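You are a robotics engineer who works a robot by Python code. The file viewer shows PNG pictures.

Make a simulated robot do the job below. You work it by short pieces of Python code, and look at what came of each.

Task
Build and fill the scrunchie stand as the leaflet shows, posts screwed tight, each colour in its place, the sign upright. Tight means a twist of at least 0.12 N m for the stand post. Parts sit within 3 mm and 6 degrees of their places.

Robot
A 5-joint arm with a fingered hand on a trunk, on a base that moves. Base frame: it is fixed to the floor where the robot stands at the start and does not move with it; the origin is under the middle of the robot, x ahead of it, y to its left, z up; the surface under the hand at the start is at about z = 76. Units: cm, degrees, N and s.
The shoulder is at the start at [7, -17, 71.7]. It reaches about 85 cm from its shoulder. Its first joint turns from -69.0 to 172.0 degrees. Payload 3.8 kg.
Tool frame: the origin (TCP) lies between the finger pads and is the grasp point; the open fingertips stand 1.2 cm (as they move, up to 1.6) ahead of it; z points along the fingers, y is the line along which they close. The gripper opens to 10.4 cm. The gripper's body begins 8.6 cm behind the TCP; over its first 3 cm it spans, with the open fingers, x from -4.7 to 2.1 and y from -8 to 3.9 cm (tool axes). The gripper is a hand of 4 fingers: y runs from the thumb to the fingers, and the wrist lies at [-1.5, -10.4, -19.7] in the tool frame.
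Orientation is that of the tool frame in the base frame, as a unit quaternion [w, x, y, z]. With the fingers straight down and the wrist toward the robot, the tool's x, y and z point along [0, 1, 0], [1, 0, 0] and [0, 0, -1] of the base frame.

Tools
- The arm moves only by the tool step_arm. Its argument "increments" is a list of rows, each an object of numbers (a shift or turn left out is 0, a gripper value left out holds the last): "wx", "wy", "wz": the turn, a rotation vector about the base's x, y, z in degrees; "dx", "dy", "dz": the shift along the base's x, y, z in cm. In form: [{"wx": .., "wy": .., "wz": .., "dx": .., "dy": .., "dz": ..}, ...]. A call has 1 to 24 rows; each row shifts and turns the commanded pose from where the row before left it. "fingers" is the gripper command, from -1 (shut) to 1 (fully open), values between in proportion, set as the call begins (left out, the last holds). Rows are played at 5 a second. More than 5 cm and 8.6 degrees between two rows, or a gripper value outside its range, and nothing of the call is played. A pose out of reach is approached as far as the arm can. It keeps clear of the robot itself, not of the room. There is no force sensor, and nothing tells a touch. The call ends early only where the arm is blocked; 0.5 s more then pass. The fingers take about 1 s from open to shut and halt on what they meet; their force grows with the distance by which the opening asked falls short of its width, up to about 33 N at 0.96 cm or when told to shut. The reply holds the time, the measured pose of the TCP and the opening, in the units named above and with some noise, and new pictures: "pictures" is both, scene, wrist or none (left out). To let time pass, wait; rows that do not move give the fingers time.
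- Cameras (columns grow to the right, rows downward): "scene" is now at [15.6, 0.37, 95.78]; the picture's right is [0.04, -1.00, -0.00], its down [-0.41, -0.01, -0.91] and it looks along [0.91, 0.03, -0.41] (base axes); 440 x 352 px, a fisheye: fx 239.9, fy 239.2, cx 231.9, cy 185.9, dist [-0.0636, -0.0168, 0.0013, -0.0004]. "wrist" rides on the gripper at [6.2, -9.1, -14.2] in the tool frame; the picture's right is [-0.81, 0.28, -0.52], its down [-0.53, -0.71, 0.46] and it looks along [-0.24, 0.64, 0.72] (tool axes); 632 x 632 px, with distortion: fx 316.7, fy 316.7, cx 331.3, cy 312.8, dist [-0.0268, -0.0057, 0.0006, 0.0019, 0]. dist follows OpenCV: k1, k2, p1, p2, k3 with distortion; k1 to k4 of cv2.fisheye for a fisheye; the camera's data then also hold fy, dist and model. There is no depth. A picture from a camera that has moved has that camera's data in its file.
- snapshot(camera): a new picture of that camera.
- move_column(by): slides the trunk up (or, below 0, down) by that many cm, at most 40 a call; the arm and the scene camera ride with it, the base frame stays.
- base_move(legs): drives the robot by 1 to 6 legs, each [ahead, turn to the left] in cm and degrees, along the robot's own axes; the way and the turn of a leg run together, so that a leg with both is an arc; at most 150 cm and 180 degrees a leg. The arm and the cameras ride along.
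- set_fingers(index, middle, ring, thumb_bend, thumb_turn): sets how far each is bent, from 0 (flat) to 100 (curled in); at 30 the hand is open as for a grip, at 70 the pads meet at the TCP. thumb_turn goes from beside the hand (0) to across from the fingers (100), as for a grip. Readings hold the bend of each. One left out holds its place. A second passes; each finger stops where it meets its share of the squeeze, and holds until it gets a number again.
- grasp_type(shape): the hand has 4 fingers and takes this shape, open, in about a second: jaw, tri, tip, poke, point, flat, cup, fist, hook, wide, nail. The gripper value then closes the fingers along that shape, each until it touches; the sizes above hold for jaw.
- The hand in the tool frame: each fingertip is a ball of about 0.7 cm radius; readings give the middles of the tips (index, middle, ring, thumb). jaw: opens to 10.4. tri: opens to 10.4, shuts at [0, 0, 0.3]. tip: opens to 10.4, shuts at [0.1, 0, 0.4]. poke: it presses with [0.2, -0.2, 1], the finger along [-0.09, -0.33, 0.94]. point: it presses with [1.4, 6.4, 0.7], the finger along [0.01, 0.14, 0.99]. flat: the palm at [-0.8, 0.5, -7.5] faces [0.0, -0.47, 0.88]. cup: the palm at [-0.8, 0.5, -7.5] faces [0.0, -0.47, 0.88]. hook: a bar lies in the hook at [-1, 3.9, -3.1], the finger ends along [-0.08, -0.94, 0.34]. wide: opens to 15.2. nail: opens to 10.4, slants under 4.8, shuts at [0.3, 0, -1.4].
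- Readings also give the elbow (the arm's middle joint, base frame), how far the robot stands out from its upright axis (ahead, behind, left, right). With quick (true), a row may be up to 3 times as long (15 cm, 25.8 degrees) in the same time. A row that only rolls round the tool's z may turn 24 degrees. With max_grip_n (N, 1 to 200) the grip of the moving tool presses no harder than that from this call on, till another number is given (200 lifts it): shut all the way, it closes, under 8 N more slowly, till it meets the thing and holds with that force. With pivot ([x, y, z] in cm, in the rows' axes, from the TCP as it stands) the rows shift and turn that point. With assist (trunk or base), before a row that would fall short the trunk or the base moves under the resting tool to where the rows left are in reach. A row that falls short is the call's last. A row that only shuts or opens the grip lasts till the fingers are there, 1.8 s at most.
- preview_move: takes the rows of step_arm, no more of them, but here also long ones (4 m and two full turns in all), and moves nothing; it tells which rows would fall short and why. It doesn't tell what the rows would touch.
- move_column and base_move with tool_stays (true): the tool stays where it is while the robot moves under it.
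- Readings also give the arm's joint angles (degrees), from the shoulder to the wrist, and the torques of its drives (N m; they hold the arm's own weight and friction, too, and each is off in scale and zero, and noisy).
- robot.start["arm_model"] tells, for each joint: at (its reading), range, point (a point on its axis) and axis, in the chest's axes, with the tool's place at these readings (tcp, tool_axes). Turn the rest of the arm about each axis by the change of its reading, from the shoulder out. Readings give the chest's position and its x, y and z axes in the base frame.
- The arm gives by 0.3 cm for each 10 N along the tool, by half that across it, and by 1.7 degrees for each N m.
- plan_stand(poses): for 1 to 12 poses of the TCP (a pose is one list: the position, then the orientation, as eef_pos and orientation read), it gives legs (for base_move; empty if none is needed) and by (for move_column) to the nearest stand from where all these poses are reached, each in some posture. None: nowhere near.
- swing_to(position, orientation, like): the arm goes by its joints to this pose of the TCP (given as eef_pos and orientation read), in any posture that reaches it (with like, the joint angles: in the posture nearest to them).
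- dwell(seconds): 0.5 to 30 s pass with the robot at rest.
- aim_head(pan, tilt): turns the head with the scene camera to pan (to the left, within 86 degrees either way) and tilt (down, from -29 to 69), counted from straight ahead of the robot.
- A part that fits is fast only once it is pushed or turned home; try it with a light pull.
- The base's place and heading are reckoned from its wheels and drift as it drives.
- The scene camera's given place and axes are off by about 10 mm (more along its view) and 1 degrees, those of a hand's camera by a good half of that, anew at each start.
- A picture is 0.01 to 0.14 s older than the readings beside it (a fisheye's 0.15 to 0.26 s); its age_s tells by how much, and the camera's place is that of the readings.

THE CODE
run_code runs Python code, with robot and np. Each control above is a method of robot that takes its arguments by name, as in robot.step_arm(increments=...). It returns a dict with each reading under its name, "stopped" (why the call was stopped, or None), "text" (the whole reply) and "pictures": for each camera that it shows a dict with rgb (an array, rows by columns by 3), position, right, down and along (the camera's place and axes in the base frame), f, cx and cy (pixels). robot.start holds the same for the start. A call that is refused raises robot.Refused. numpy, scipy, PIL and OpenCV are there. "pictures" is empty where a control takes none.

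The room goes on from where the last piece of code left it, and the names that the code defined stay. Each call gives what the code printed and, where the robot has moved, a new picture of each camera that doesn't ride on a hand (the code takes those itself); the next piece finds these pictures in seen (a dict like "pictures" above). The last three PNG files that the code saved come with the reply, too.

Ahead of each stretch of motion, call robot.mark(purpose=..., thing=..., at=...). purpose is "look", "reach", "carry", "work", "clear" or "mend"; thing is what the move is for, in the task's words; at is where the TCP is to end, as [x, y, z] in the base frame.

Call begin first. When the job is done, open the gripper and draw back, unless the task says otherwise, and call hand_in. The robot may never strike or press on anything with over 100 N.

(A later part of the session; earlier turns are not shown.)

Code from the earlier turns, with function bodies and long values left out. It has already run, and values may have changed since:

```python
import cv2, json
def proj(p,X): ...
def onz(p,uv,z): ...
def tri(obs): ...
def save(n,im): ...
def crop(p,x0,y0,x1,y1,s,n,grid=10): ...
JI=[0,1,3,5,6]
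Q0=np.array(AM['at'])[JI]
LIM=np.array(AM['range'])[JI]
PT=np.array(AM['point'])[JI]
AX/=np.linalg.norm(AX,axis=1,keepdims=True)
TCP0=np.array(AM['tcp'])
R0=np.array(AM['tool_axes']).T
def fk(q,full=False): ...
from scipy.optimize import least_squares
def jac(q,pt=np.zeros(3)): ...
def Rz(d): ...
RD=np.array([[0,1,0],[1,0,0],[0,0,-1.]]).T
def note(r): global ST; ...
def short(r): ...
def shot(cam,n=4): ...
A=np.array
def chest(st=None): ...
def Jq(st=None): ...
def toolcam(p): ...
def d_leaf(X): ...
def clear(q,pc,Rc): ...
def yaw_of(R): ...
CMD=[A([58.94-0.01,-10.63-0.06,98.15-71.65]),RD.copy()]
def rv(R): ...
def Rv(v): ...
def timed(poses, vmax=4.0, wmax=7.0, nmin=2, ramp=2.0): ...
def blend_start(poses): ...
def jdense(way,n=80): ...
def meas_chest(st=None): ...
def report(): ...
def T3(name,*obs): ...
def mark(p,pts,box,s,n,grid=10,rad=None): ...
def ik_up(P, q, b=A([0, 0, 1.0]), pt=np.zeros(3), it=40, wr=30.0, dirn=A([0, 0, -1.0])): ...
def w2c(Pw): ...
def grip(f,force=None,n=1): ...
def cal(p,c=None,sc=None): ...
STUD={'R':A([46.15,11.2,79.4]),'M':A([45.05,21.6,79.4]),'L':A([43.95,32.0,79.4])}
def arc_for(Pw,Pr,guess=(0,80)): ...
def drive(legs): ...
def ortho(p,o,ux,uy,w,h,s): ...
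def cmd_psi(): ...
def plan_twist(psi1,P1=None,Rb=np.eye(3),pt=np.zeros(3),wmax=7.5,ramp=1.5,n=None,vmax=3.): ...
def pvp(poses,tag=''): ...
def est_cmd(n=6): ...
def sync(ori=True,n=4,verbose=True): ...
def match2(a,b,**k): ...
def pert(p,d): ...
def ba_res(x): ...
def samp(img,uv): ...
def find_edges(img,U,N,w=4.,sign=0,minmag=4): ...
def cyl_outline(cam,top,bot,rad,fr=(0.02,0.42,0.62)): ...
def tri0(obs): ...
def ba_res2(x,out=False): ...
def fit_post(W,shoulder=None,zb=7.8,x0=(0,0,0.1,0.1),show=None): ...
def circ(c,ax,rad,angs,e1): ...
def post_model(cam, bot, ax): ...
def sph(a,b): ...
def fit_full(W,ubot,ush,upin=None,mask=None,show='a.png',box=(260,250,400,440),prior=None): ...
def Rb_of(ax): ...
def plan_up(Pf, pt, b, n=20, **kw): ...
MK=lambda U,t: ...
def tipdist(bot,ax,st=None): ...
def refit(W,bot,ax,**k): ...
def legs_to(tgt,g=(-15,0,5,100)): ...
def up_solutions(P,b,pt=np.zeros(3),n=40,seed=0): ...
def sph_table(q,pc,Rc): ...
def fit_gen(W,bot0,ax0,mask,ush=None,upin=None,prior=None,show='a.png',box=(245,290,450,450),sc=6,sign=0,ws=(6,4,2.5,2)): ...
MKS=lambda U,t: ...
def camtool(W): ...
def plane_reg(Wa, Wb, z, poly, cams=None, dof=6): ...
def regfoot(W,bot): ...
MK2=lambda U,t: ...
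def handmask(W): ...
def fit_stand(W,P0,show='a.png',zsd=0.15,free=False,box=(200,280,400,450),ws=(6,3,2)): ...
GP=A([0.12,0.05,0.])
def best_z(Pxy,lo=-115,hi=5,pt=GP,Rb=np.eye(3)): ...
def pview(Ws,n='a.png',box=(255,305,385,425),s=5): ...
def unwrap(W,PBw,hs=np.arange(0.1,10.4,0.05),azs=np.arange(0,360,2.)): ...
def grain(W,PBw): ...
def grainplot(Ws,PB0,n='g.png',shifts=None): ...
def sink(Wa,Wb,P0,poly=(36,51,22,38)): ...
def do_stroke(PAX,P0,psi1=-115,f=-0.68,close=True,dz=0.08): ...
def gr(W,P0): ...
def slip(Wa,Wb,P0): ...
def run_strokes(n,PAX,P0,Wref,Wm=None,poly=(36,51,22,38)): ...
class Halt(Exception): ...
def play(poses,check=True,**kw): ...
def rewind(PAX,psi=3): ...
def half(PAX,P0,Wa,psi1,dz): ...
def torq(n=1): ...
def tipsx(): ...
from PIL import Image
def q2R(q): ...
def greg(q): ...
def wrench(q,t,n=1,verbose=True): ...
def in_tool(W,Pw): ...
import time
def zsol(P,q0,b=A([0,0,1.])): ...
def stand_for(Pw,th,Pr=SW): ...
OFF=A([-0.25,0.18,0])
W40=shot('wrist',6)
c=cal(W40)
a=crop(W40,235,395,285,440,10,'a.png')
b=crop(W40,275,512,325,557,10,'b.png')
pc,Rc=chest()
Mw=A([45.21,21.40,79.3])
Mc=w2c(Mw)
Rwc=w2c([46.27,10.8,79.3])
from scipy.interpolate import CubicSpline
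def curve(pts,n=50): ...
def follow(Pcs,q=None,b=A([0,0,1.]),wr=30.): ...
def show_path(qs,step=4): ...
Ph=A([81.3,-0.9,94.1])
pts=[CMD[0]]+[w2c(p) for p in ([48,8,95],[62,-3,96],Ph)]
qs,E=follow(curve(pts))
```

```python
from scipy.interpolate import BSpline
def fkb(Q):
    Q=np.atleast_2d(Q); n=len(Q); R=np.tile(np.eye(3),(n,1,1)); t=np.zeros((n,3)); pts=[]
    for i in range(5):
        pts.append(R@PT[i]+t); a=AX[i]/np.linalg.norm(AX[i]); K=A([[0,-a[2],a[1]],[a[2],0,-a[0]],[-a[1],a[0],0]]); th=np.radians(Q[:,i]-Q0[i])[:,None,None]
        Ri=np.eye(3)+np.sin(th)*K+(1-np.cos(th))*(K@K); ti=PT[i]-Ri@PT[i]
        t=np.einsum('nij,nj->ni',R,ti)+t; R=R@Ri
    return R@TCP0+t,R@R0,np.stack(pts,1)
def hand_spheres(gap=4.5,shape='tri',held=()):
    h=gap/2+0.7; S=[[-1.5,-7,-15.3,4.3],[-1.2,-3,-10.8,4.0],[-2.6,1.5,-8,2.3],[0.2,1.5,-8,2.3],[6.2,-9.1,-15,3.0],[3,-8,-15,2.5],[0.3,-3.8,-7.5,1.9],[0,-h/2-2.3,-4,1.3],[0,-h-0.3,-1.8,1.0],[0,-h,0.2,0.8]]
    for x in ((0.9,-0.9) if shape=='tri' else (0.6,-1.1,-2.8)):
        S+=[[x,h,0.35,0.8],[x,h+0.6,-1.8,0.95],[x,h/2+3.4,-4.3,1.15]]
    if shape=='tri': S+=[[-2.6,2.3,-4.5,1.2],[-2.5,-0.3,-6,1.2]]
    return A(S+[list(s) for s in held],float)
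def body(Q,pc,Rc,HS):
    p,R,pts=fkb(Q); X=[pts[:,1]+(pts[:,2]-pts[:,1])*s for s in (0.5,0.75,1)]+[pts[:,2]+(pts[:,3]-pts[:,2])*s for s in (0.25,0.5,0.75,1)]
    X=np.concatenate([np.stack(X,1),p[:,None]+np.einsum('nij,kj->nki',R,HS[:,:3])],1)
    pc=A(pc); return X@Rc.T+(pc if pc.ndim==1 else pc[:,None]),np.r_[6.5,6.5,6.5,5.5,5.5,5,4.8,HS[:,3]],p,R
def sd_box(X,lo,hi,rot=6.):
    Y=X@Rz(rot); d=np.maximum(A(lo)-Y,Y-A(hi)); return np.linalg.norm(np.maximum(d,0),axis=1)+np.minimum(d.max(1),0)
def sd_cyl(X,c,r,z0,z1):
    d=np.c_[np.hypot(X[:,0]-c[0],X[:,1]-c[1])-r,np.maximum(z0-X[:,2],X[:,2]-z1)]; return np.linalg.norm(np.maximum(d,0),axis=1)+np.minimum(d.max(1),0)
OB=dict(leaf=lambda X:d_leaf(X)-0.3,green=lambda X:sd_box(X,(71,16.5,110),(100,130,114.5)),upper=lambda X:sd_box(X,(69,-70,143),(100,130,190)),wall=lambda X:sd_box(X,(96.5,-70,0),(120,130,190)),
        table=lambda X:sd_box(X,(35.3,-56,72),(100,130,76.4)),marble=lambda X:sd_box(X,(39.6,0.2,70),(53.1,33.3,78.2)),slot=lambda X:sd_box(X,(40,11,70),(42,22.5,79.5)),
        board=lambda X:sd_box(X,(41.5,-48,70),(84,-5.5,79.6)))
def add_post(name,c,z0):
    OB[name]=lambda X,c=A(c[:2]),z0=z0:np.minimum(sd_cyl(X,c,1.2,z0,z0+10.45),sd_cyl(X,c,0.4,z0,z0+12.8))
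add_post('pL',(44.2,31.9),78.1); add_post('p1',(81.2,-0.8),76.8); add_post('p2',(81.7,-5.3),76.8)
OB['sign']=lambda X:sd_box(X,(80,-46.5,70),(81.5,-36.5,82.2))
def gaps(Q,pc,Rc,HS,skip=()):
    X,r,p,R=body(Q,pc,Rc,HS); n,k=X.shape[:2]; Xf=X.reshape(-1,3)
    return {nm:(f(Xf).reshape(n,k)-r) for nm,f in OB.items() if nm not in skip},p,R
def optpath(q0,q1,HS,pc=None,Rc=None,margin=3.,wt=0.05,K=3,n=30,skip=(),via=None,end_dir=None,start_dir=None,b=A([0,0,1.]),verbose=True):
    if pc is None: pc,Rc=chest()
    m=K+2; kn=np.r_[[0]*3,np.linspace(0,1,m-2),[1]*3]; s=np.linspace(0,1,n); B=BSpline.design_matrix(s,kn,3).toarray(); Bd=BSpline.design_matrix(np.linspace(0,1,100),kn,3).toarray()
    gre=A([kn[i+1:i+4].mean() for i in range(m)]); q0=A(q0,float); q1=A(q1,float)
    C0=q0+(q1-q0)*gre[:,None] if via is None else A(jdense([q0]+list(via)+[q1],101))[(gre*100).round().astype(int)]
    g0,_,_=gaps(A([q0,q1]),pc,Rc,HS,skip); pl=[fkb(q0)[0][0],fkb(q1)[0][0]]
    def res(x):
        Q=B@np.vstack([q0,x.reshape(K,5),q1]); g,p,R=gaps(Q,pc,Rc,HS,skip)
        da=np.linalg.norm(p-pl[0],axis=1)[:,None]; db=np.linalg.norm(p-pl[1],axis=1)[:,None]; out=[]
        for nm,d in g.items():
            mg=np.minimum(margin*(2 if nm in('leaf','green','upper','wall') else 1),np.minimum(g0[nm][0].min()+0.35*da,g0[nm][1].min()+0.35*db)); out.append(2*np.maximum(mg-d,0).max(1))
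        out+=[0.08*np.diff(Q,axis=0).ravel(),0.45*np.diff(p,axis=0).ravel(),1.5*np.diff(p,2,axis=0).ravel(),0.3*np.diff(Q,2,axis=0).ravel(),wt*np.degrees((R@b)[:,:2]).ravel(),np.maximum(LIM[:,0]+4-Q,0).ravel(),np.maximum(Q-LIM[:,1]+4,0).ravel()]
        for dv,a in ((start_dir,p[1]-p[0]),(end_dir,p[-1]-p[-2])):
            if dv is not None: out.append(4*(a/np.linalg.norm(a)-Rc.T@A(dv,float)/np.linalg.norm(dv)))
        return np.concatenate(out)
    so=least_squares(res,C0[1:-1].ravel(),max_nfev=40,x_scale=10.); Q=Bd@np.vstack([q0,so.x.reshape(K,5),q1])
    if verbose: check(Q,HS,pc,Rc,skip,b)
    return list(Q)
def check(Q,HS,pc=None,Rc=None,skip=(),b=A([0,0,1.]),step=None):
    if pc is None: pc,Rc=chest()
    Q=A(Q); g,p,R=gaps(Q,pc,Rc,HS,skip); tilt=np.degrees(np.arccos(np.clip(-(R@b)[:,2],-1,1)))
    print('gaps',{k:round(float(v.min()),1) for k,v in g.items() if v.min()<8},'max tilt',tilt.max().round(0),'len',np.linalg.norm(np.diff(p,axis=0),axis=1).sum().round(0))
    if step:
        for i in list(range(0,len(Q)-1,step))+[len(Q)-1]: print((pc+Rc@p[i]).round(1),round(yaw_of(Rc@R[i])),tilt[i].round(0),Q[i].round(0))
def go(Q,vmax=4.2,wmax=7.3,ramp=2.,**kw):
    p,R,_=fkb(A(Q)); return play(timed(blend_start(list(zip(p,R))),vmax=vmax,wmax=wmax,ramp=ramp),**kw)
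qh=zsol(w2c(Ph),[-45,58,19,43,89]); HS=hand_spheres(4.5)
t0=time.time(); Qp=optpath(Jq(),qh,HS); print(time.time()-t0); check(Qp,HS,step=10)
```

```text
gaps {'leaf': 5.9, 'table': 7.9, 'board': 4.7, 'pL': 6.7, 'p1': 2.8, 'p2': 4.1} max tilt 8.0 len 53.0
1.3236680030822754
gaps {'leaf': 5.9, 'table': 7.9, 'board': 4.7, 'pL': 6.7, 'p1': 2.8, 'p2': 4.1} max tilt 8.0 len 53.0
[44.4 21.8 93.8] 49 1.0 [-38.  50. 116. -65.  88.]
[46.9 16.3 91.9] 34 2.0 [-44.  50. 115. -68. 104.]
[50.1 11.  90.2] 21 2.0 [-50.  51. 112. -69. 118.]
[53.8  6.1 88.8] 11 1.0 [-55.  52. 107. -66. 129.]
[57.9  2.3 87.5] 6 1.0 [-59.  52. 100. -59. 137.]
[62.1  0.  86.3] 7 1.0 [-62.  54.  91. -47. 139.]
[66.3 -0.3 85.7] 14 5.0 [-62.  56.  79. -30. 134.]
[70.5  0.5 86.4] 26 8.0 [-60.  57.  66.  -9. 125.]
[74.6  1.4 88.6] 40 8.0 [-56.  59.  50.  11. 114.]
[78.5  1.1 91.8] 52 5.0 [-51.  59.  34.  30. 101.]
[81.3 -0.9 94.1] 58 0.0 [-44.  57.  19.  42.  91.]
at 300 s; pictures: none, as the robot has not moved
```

```python
Qp=optpath(Jq(),qh,HS,wt=0.008,margin=3.5); check(Qp,HS,step=12)
sync(n=2)
robot.mark(purpose="reach", thing="stand post (second)", at=[81.3,-0.9,84.8])
r=go(Qp); short(r); report(); W41=shot('wrist',6); Image.fromarray(W41['rgb']).save('w.png')
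```

```text
gaps {'leaf': 6.9, 'table': 6.6, 'marble': 7.9, 'board': 3.4, 'pL': 6.7, 'p1': 3.2, 'p2': 4.1} max tilt 22.0 len 53.0
gaps {'leaf': 6.9, 'table': 6.6, 'marble': 7.9, 'board': 3.4, 'pL': 6.7, 'p1': 3.2, 'p2': 4.1} max tilt 22.0 len 53.0
[44.4 21.8 93.8] 49 1.0 [-38.  50. 116. -65.  88.]
[46.7 15.  90.9] 29 4.0 [-45.  49. 114. -67. 109.]
[49.8  8.9 88.7] 12 6.0 [-53.  49. 110. -65. 128.]
[53.9  4.2 86.9] 2 9.0 [-58.  50. 103. -57. 143.]
[58.8  1.3 85.4] -2 13.0 [-62.  52.  92. -41. 150.]
[64.2  0.6 85.1] 5 18.0 [-62.  54.  77. -18. 149.]
[69.7  1.2 87.3] 21 22.0 [-60.  57.  58.   9. 139.]
[74.9  1.3 91.3] 39 19.0 [-54.  59.  39.  31. 122.]
[80.  -0.1 94. ] 55 5.0 [-47.  58.  23.  42.  97.]
[81.3 -0.9 94.1] 58 0.0 [-44.  57.  19.  42.  91.]
sync: cmd-mine [-0.22 -0.12  0.32] meas-cmd [ 0.09 -0.11 -0.02]
t 304.8 stopped None pos [81.39, -0.94, 94.08] q [0.0, 0.275, 0.961, -0.001] gap 4.51 bend [53.0, 53.0, 95.0, 52.0, 100.0] 
  J [-44.5  57.6  19.4  41.6  90.6] T [-5.400e+00  1.179e+01 -2.020e+00  1.000e-02  1.300e-01] robot [7.52, -14.6, 100.7] chest [7.57, -14.46, 144.06] [-0.189, 0.982, 0.0]
meas-cmd [ 0.17 -0.07  0.05] [0.  0.1 0.2] meas-fk [-0.05 -0.03  0.02] [0.  0.2 0. ] yaw 58.1 z axis [-0.001 -0.002 -1.   ]
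at 305 s; pictures: scene, w.png
```

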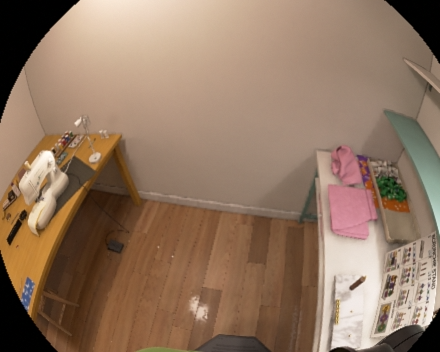

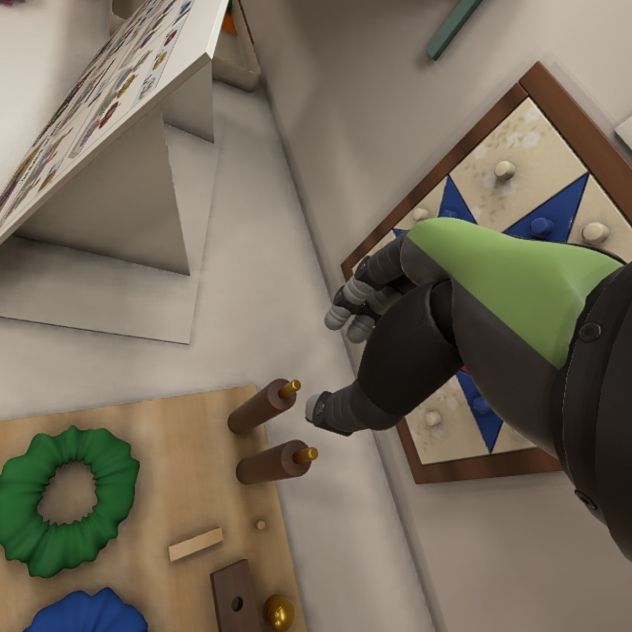

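```python
c=cal(W41); print(onz(c,A([[281.5,394],[296,458]]),87.2).round(2),onz(c,A([[296,385],[312.5,454]]),89.5).round(2))
g1=onz(c,A([[281.5,394]]),87.2)[0]; g2=onz(c,A([[296,458]]),87.2)[0]
F1=fit_stand(W41,[g1[0],g1[1],76.75],show='a.png',box=(215,365,330,495),zsd=0.5,ws=(3,2,1.5))
F2=fit_stand(W41,[g2[0],g2[1],76.75],show='b.png',box=(215,365,330,495),zsd=0.5,ws=(3,2,1.5))
F1f=fit_stand(W41,F1,show=None,zsd=0.5,ws=(2,1.5),free=True); F2f=fit_stand(W41,F2,show=None,zsd=0.5,ws=(2,1.5),free=True)
```

```text
[[80.85 -1.   87.2 ]
 [81.3  -5.52 87.2 ]] [[80.93 -0.99 89.5 ]
 [81.36 -5.54 89.5 ]]
standing post foot [80.82 -0.99 76.83] lean [-0. -0.] res 0.25 83
standing post foot [81.25 -5.49 76.92] lean [-0.1  0. ] res 0.31 77
standing post foot [80.81 -0.99 76.88] lean [-0.1 -0.1] res 0.26 83
standing post foot [81.24 -5.49 76.99] lean [-0.3  0. ] res 0.27 77
at 305 s; pictures: a.png, b.png
```

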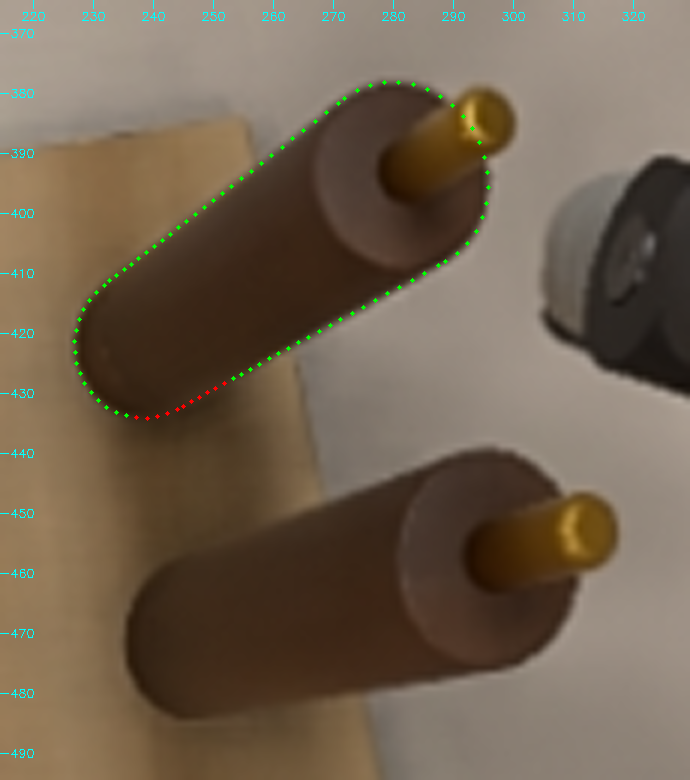

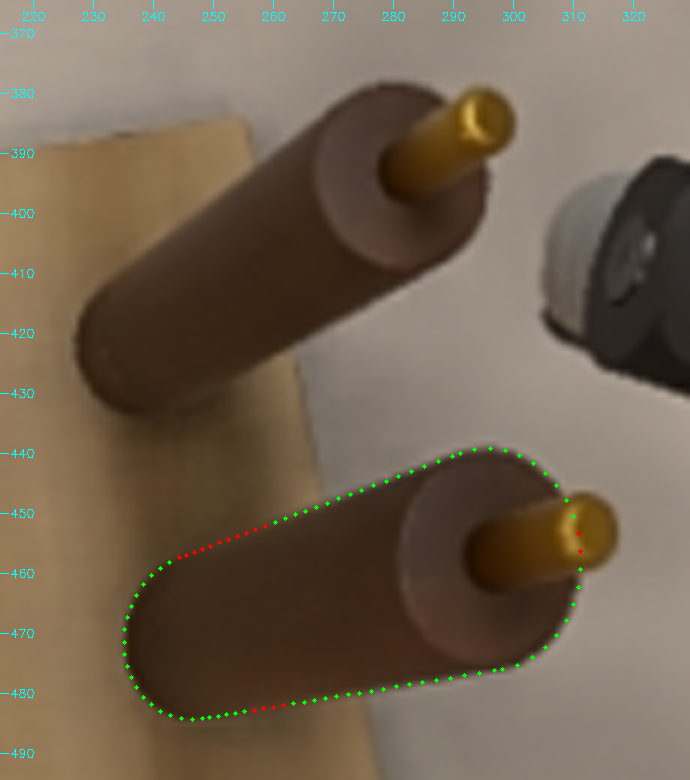

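```python
def objc(W,Pw):
    # a point seen in W, in the chest frame as the command sees it (command offset included)
    return CMD[0]+fk(Jq(W['st']))[1]@in_tool(W,Pw)
def move_up(Pc,pt=np.zeros(3),b=A([0,0,1.]),n=8,**kw):
    q=Jq(); p0=CMD[0]+CMD[1]@pt; qs=[]; w=0
    for s in np.linspace(0,1,n+1):
        q,ep,er=ik_up(p0+(Pc-p0)*s,q,b,pt=pt); qs.append(q); w=max(w,ep+er/10)
    if w>0.1: raise Halt('ik %.2f'%w)
    return qs
add_post('p1',F1,76.85); add_post('p2',F2,76.85); F2c=objc(W41,F2); F1c=objc(W41,F1); print(F1c,CMD[0])
tg=A([F1c[0],F1c[1],-52.3]); qs=move_up(tg,GP); print(qs[-1].round(1),yaw_of(chest()[1]@fk(qs[-1])[1]))
pc,Rc=chest(); dz=(F1c[2]+7.7)-tg[2]; print(dz); check([qs[-1]]*2,HS,pc+[0,0,dz],Rc)
r=go(qs,wmax=5); report()
r=note(robot.move_column(by=float(dz))); short(r); W42=shot('wrist',5)
Pf=fit_stand(W42,F1,show='a.png',zsd=0.1); print(in_tool(W42,Pf).round(2),in_tool(W42,Pf+[0,0,7.5]).round(2)); Image.fromarray(W42['rgb']).save('w.png')
```

```text
[ -0.9601986  -74.49281994 -67.32684626] [ -0.85113815 -74.99256883 -50.00986587]
[-43.3  55.6  21.7  34.7  93.5] 51.47524810727717
-7.326846260417639
gaps {'table': 6.9, 'board': 3.7, 'p1': 0.6, 'p2': 0.6} max tilt 0.0 len 0.0
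meas-cmd [ 0.27  0.02 -0.06] [ 0.1 -0.1  0.4] meas-fk [ 0.03 -0.05 -0.03] [-0.1 -0.   0.2] yaw 51.8 z axis [-0.002  0.001 -1.   ]
t 307.3 stopped None pos [81.0, -1.29, 84.59] q [-0.002, 0.326, 0.945, -0.001] gap 4.51 bend [53.0, 53.0, 95.0, 52.0, 100.0] 
  J [-43.7  55.9  22.2  34.8  93.9] T [-5.46 11.81 -1.6  -0.19  0.17] robot [7.52, -14.6, 100.7] chest [7.6, -14.56, 136.68] [-0.189, 0.982, 0.0001]
standing post foot [80.86 -1.04 76.84] lean [ 0.  -0.1] res 0.28 45
[0.07 0.06 7.69] [0.12 0.06 0.19]
at 307 s; pictures: scene, a.png, w.png
```

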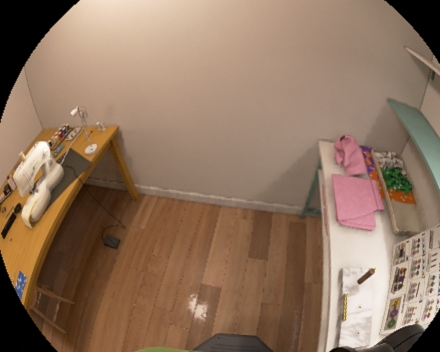

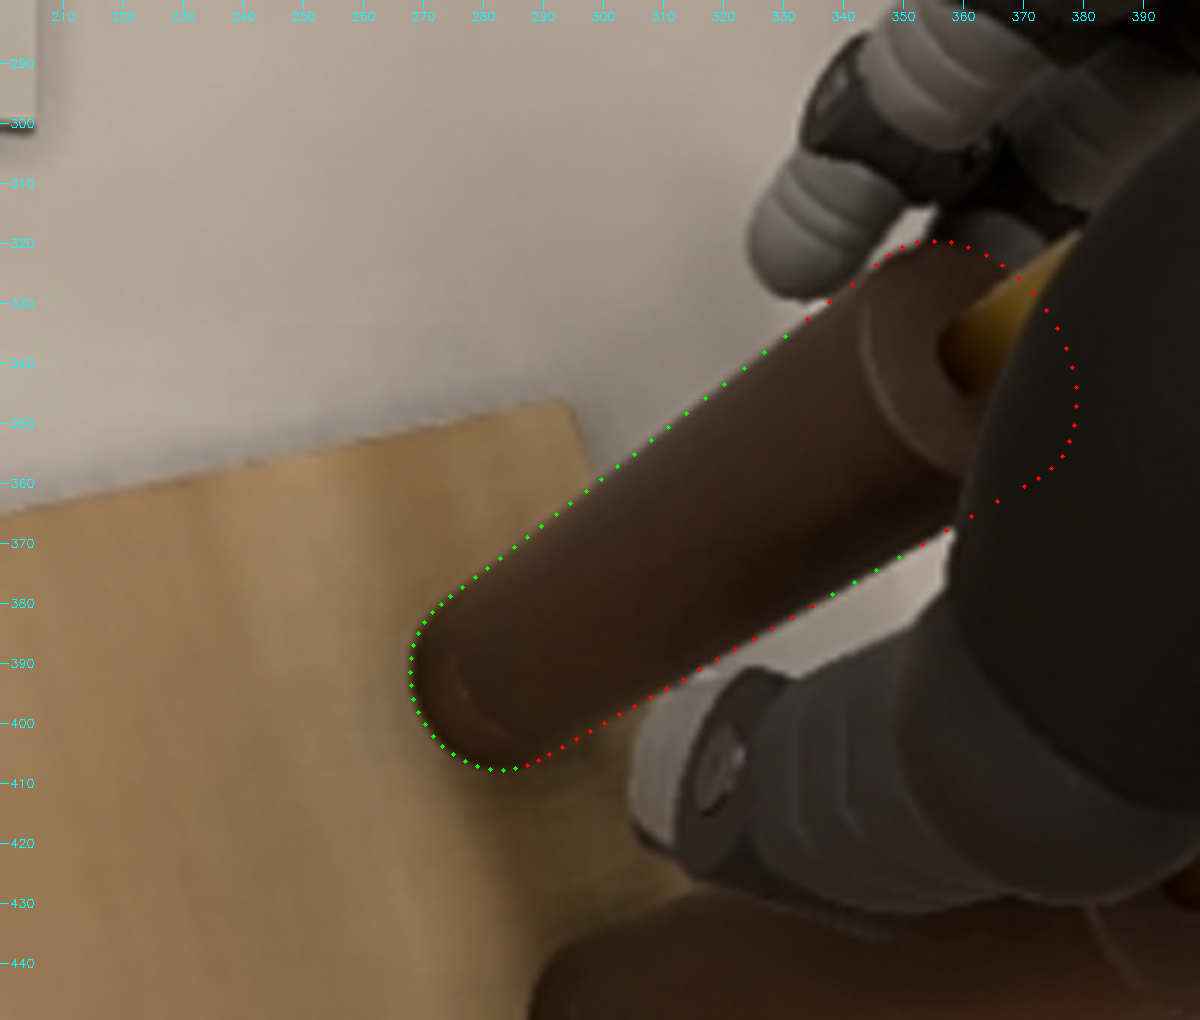

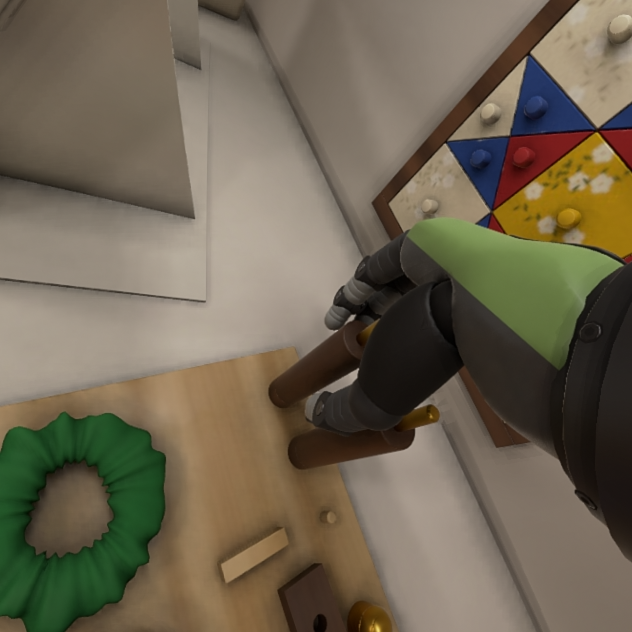

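```python
r=grip(-0.7); print(r['finger_gap'],tipsx(),wrench(Jq(),A(r['joint torques'])[JI])[0].round(2)); W43=shot('wrist',5)
Pf2=fit_stand(W43,Pf,show='a.png',zsd=0.05,free=True,ws=(4,2.5,2)); print(in_tool(W43,Pf2).round(2))
bot,b=fit_post(W43,zb=7.7,show='b.png')
```

```text
1.68 ('tips x', array([ 0.94, -0.81, -0.06]), 'y', array([ 1.45,  1.45, -1.82])) [ 0.25  0.45 -1.19  0.03 -0.02  0.02]
standing post foot [80.88 -1.09 76.85] lean [ 0.2 -0.9] res 0.26 41
[0.04 0.01 7.64]
post bottom [0.03 0.03 7.7 ] at tips [-0.04  0.  ] tilt x,y deg [0.6 0.2] res 0.29 49
at 309 s; pictures: scene, a.png, b.png
```

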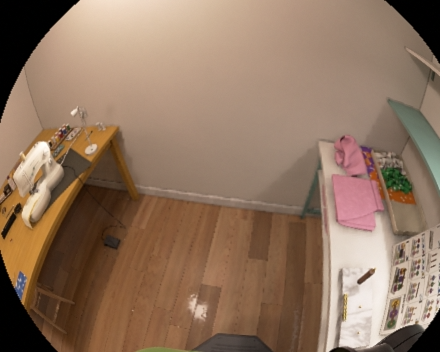

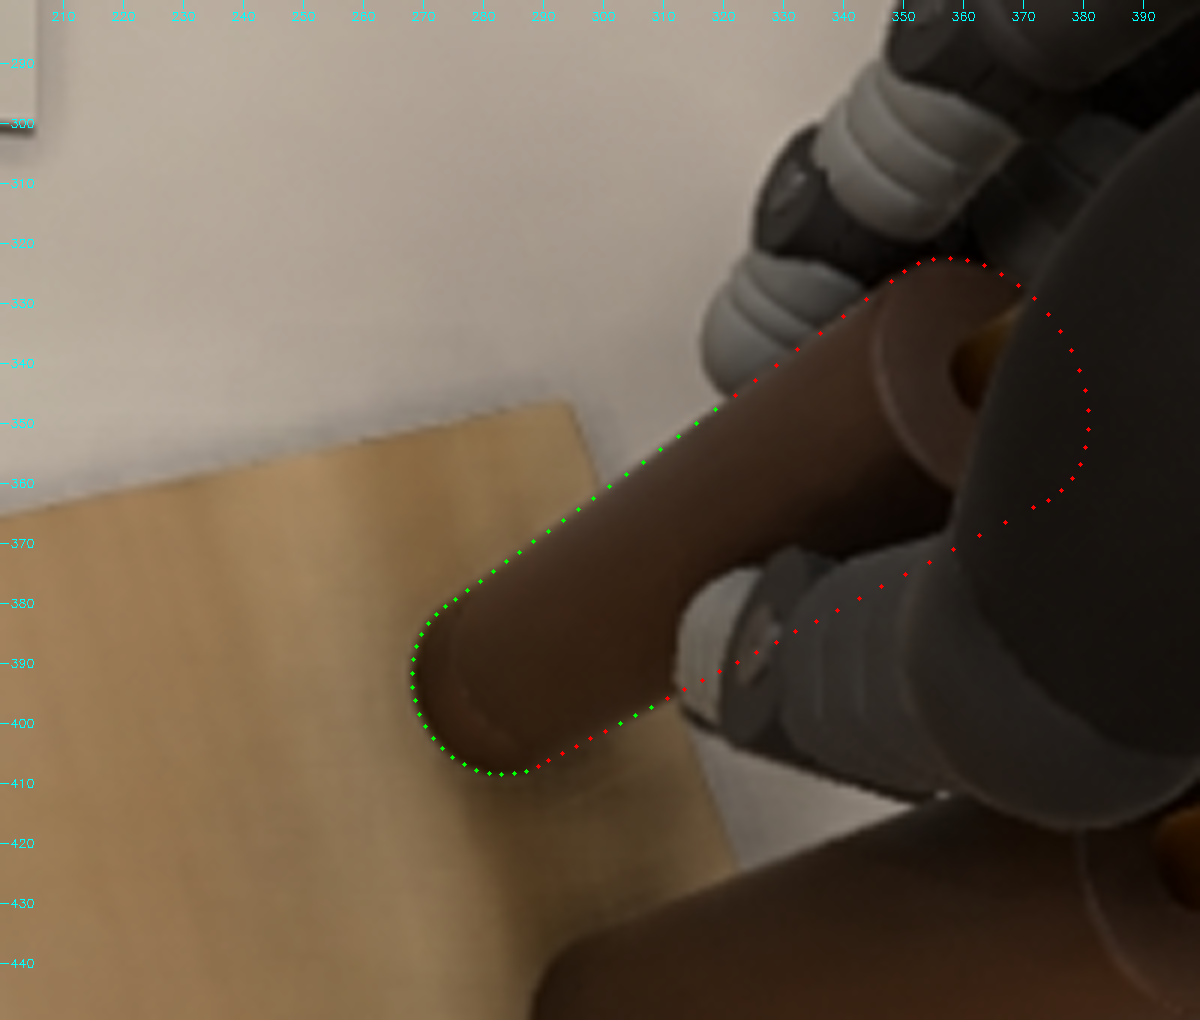

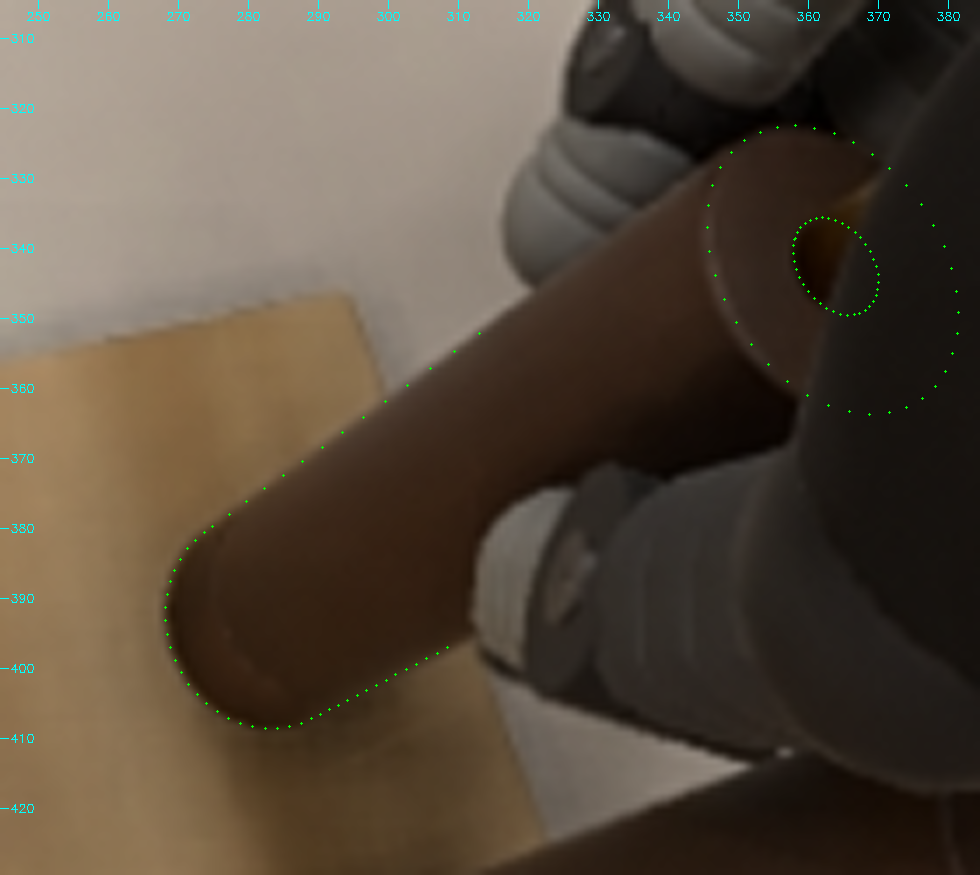

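```python
robot.mark(purpose="carry", thing="stand post (second) to the middle stud", at=[45.2,21.4,86.3])
r=note(robot.move_column(by=2.0)); W44=shot('wrist',3); print(r['finger_gap'],tipsx())
bot,b=fit_post(W44,zb=7.7,show='b.png')
if np.hypot(bot[0],bot[1])<0.5 and r['finger_gap']>1.55:
    r=note(robot.move_column(by=8.0)); W45=shot('wrist',5); print(r['finger_gap'],tipsx(),r['chest position']); bot,b=fit_post(W45,zb=7.7,show='a.png'); Image.fromarray(W45['rgb']).save('w.png')
```

```text
1.76 ('tips x', array([ 0.94, -0.93, -0.1 ]), 'y', array([ 1.45,  1.38, -1.9 ]))
post bottom [-0.14  0.    7.7 ] at tips [-0.05 -0.02] tilt x,y deg [-0.7  0.1] res 0.29 53
1.7 ('tips x', array([ 1.  , -0.93, -0.07]), 'y', array([ 1.37,  1.5 , -1.85])) [7.76, -14.48, 146.56]
post bottom [-0.28 -0.07  7.7 ] at tips [-0.06 -0.01] tilt x,y deg [-1.7 -0.5] res 0.22 53
at 312 s; pictures: scene, b.png, a.png, w.png
```

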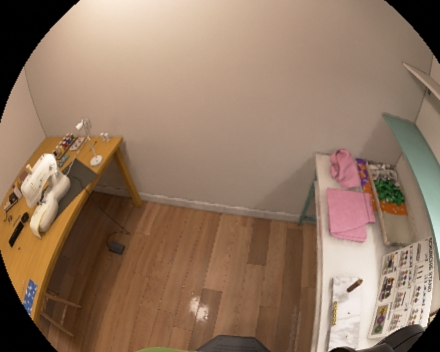

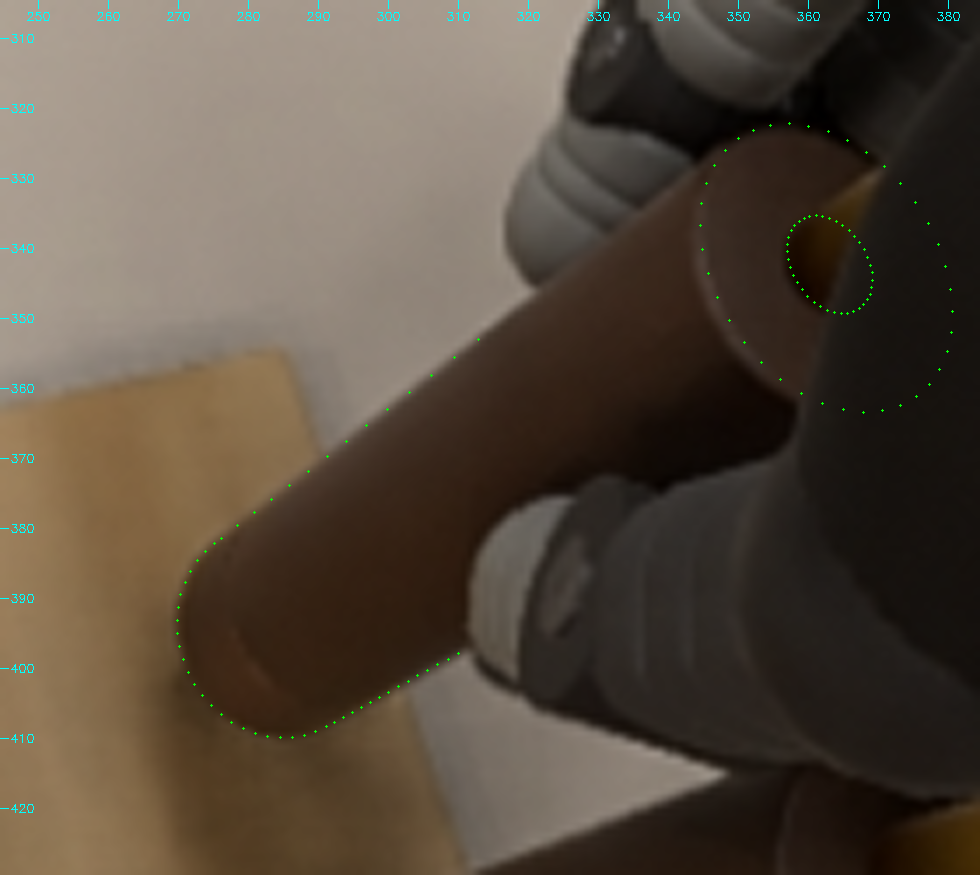

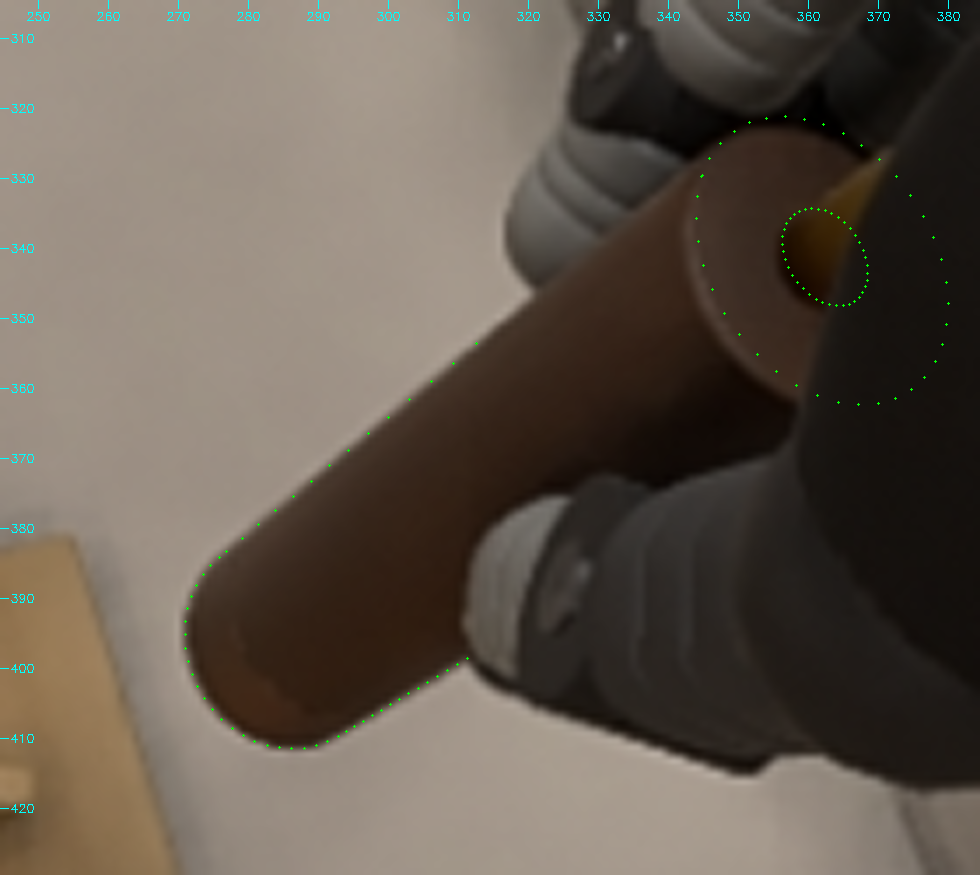

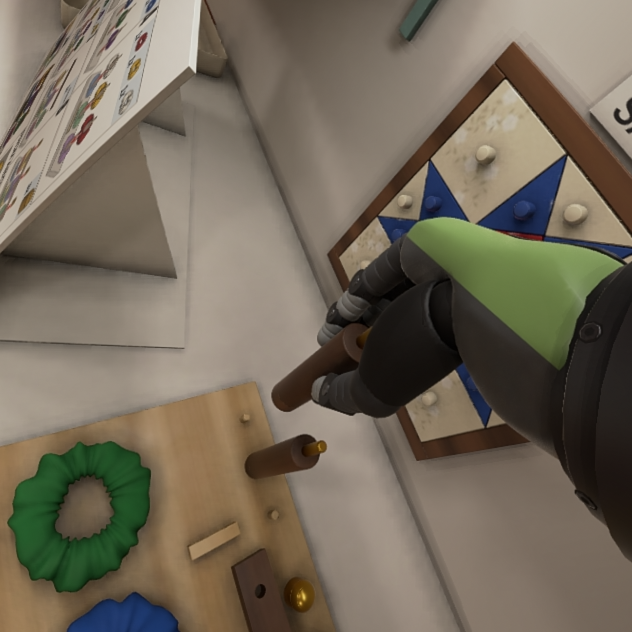

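```python
def frame_for(b):
    b=A(b,float)/np.linalg.norm(b); v=np.cross(b,[0,0,1.]); s=np.linalg.norm(v)
    return Rv(v/s*np.arcsin(s)) if s>1e-9 else np.eye(3)     # Rb@b = z
def ik_zfree(Pxy,psi,pt,b,q0,z0,wz=0.02):
    Rt=Rz(psi)@RD@frame_for(b)
    def res(q):
        p,R=fk(q); P=p+R@pt; e=np.degrees(rv(Rt@R.T)); return np.r_[(P[:2]-Pxy[:2])*20,e[:2]*2,e[2]*0.1,wz*(P[2]-z0)]
    s=least_squares(res,q0); p,R=fk(s.x); return s.x,p+R@pt,np.degrees(rv(Rt@R.T))
del OB['p1']
QS=A([-54.3,73,103.7,-10.5,69.])
Mc=objc(W40,Mw)-CMD[0]+A(fk(Jq(W40['st']))[0]); print('Mc',Mc, 'meas-fk at W40',(meas_chest(W40['st'])[0]-fk(Jq(W40['st']))[0]).round(2))
qM,Pb,e=ik_zfree(Mc,0,bot,b,QS,-58.2); print(qM.round(1),Pb.round(2),e.round(2))
HP=hand_spheres(1.8,held=[[0,0,z,1.25] for z in (-2,0.5,3,5,6.6)])
Qp=optpath(Jq(),qM,HP,wt=0.03,margin=3.5); check(Qp,HP,step=12)
```

```text
Mc [ 27.83629298 -43.69024485 -64.69420291] meas-fk at W40 [-0.06 -0.14 -0.07]
[-53.1  69.6 102.5 -11.1  70.6] [ 27.84 -43.69 -58.7 ] [-0. -0. -0.]
gaps {'leaf': 6.9, 'table': 6.7, 'marble': 5.6, 'board': 3.5, 'p2': 1.9} max tilt 10.0 len 49.0
gaps {'leaf': 6.9, 'table': 6.7, 'marble': 5.6, 'board': 3.5, 'p2': 1.9} max tilt 10.0 len 49.0
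[81.1 -1.2 94.3] 52 0.0 [-44.  56.  22.  35.  94.]
[75.5 -2.4 92.9] 63 7.0 [-48.  54.  27.  44.  88.]
[70.3 -3.5 91.9] 78 10.0 [-52.  53.  34.  49.  77.]
[65.7 -3.3 91.2] 94 9.0 [-57.  53.  44.  49.  65.]
[61.6 -1.1 90.9] 106 7.0 [-60.  56.  55.  45.  55.]
[57.7  3.4 91. ] 114 6.0 [-62.  60.  67.  37.  52.]
[53.6  9.1 91.7] 116 5.0 [-62.  65.  79.  25.  55.]
[49.5 14.8 93. ] 112 4.0 [-59.  69.  90.  10.  61.]
[46. 20. 95.] 104 2.0 [-54.  70. 100.  -7.  69.]
[45.3 21.1 95.5] 101 2.0 [-53.  70. 103. -11.  71.]
at 312 s; pictures: none, as the robot has not moved
```

```python
r=go(Qp,vmax=3.8,wmax=6.5,ramp=2.5); short(r); report()
W46=shot('wrist',3); bot,b=fit_post(W46,zb=7.7,show='a.png')
if np.hypot(bot[0],bot[1])<1.2:
    r=note(robot.move_column(by=-4.6)); W47=shot('wrist',6); bot,b=fit_post(W47,zb=7.7,show='a.png'); crop(W47,230,320,380,450,7,'b.png'); print(r['eef_pos'],r['finger_gap'],tipsx())
```

```text
t 315.9 stopped None pos [45.16, 21.37, 95.79] q [-0.017, -0.096, 0.995, 0.005] gap 1.94 bend [64.0, 65.0, 100.0, 61.0, 100.0] 
  J [-52.8  69.5 102.2 -10.5  70.6] T [0.63 7.71 2.7  0.27 0.19] robot [7.52, -14.6, 100.7] chest [7.63, -14.67, 146.78] [-0.189, 0.982, 0.0004]
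meas-cmd [ 0.43 -0.03  0.  ] [ 0.2 -0.3  0.1] meas-fk [ 0.25  0.   -0.04] [-0.1  0.1  0. ] yaw 101.0 z axis [-0.035  0.007 -0.999]
post bottom [ 0.06 -0.13  7.7 ] at tips [-0.04  0.  ] tilt x,y deg [ 0.7 -1. ] res 0.32 53
post bottom [-0.09 -0.1   7.7 ] at tips [-0.08 -0.03] tilt x,y deg [-0.1 -0.5] res 0.28 53
[45.31, 21.44, 91.18] 1.6 ('tips x', array([ 0.93, -0.89,  0.01]), 'y', array([ 1.41,  1.39, -1.86]))
at 317 s; pictures: scene, a.png, b.png
```

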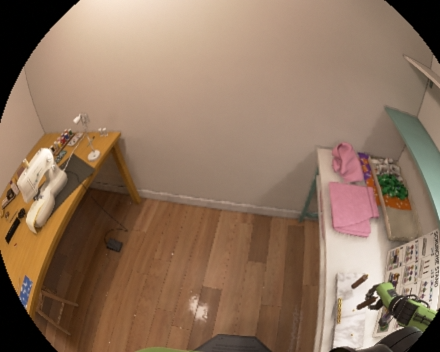

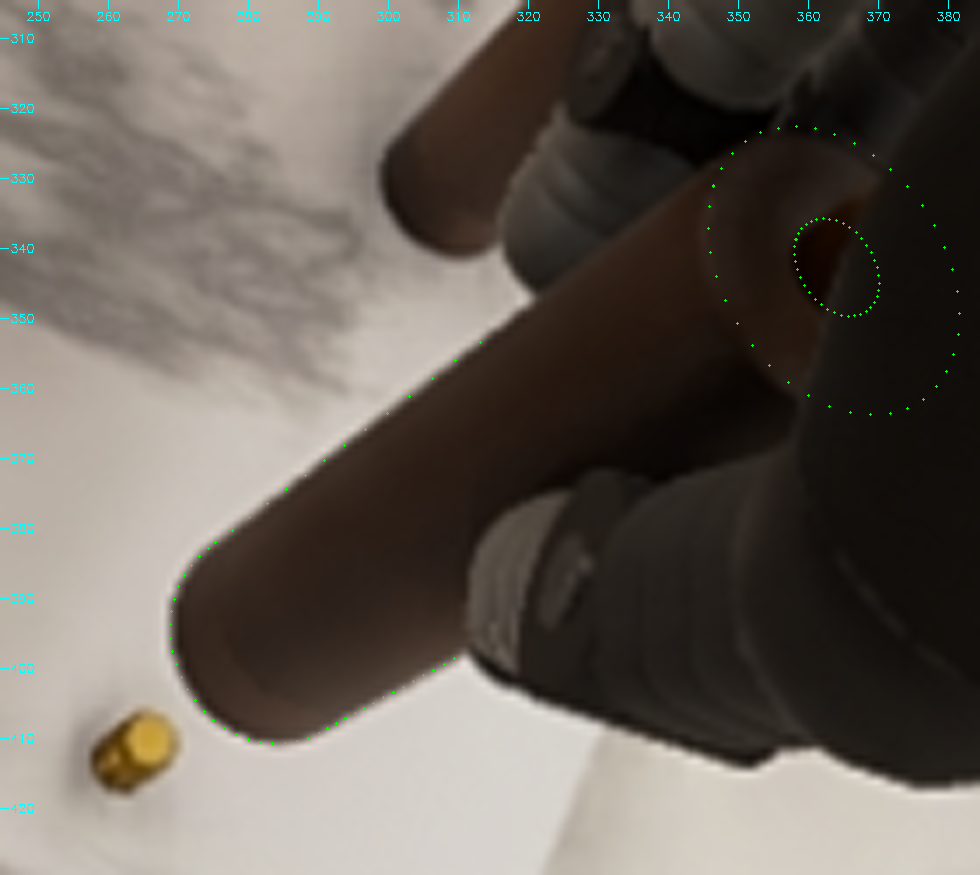

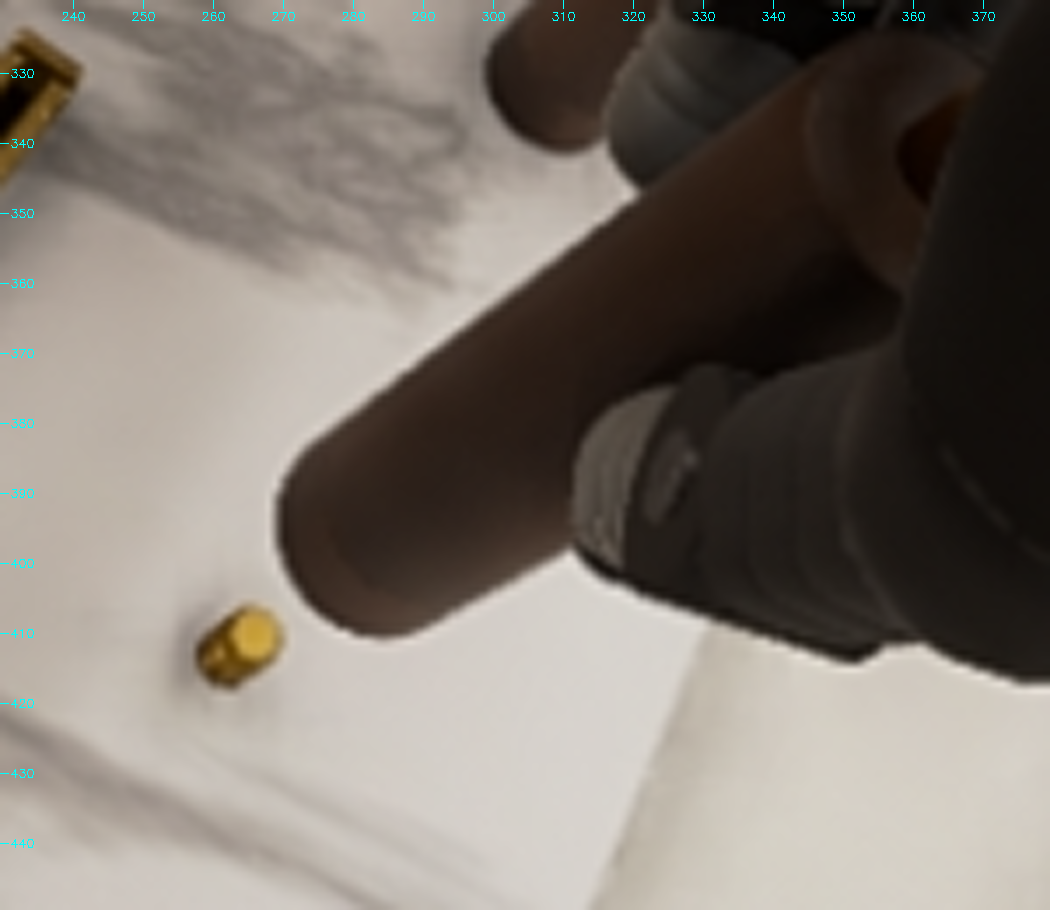

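```python
c=cal(W47)
print(onz(c,A([[265.8,409.9]]),79.3).round(2),onz(c,A([[262.0,413.3]]),78.05).round(2))
X=T3('M',(W40,(259.0,416.2)),(W47,(265.8,409.9)))
cb=plane_reg(W40,W47,78.1,(37,52,8,30)); X2,e=tri([(cal(W40),A([259.0,416.2])),(cb,A([265.8,409.9]))]); print(X2.round(2),e, (cb['position']-c['position']).round(2))
Ms=onz(c,A([[265.8,409.9]]),79.3)[0]; st=in_tool(W47,Ms); print('stud in tool',st.round(2),'post foot',bot.round(2))
Mc2=objc(W47,Ms); print(Mc2,CMD[0]+CMD[1]@bot, 'fk-CMD',(fk(Jq())[0]-CMD[0]).round(2),np.degrees(rv(fk(Jq())[1]@CMD[1].T)).round(2))
qM,Pb,e=ik_zfree(Mc2,0,bot,b,Jq(),-58.2); print(qM.round(1),Pb.round(2),e.round(2)); print(best_z(Mc2[:2]))
```

```text
[[45.12 21.39 79.3 ]] [[45.19 21.45 78.05]]
M [45.13 21.37 79.41] [[-0.2, 0.3], [0.4, -0.1]]
reg [-0.   -0.01  0.    0.05 -0.01 -0.  ] 28034 0.92
[45.18 21.38 79.31] [array([-0.1,  0.2]), array([ 0.2, -0. ])] [ 0.05 -0.01 -0.  ]
stud in tool [-0.37 -0.15 11.95] post foot [-0.09 -0.1   7.7 ]
[ 27.83955192 -43.60759363 -62.94922577] [ 27.80562165 -43.50744495 -58.69361162] fk-CMD [ 0.3  -0.1   0.17] [ 0.24 -0.26  0.22]
[-52.5  68.6 103.6 -13.5  68.7] [ 27.84 -43.61 -58.77] [-0. -0. -0.]
best z_rel -51.0 tilt 1.03
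-51.000000000000014
at 317 s; pictures: none, as the robot has not moved
```

```python
def find_stud(W,guess,z=79.3):
    c=cal(W); u=proj(c,guess)[0]; g=W['rgbf']; x0,y0=int(u[0])-9,int(u[1])-9; sub=cv2.resize(g[y0:y0+19,x0:x0+19],None,fx=6,fy=6,interpolation=cv2.INTER_CUBIC)
    yel=np.minimum(sub[...,0]-sub[...,2],255); br=sub[...,1]*(yel>0.45*yel.max()); m=(br>0.75*br.max()).astype(np.uint8)
    n,lab,stt,cen=cv2.connectedComponentsWithStats(m); i=1+np.argmax(stt[1:,4]); uv=(cen[i]+0.5)/6-0.5+[x0,y0]
    return onz(c,uv[None],z)[0],uv
print(find_stud(W47,Ms))
r=go(jdense([Jq(),qM],6),wmax=2.0,vmax=1); W48=shot('wrist',6); bot,b=fit_post(W48,zb=7.7,show='a.png')
Ms,uv=find_stud(W48,Ms); Rt=toolcam(W48); st=in_tool(W48,Ms); print(uv,Ms.round(2),'stud-foot world',(Rt@(st-bot)).round(2),'post lean',np.degrees((Rt@b)[:2]).round(1))
```

```text
(array([45.17200031, 21.40201583, 79.3       ]), array([266.355455  , 410.11261941]))
post bottom [ 0.03 -0.19  7.7 ] at tips [-0.1  -0.04] tilt x,y deg [ 1.  -1.2] res 0.28 53
[263.62220172 407.85442804] [45.18 21.61 79.3 ] stud-foot world [ 0.11  0.19 -4.27] post lean [-1.  -0.6]
at 318 s; pictures: scene, a.png
```

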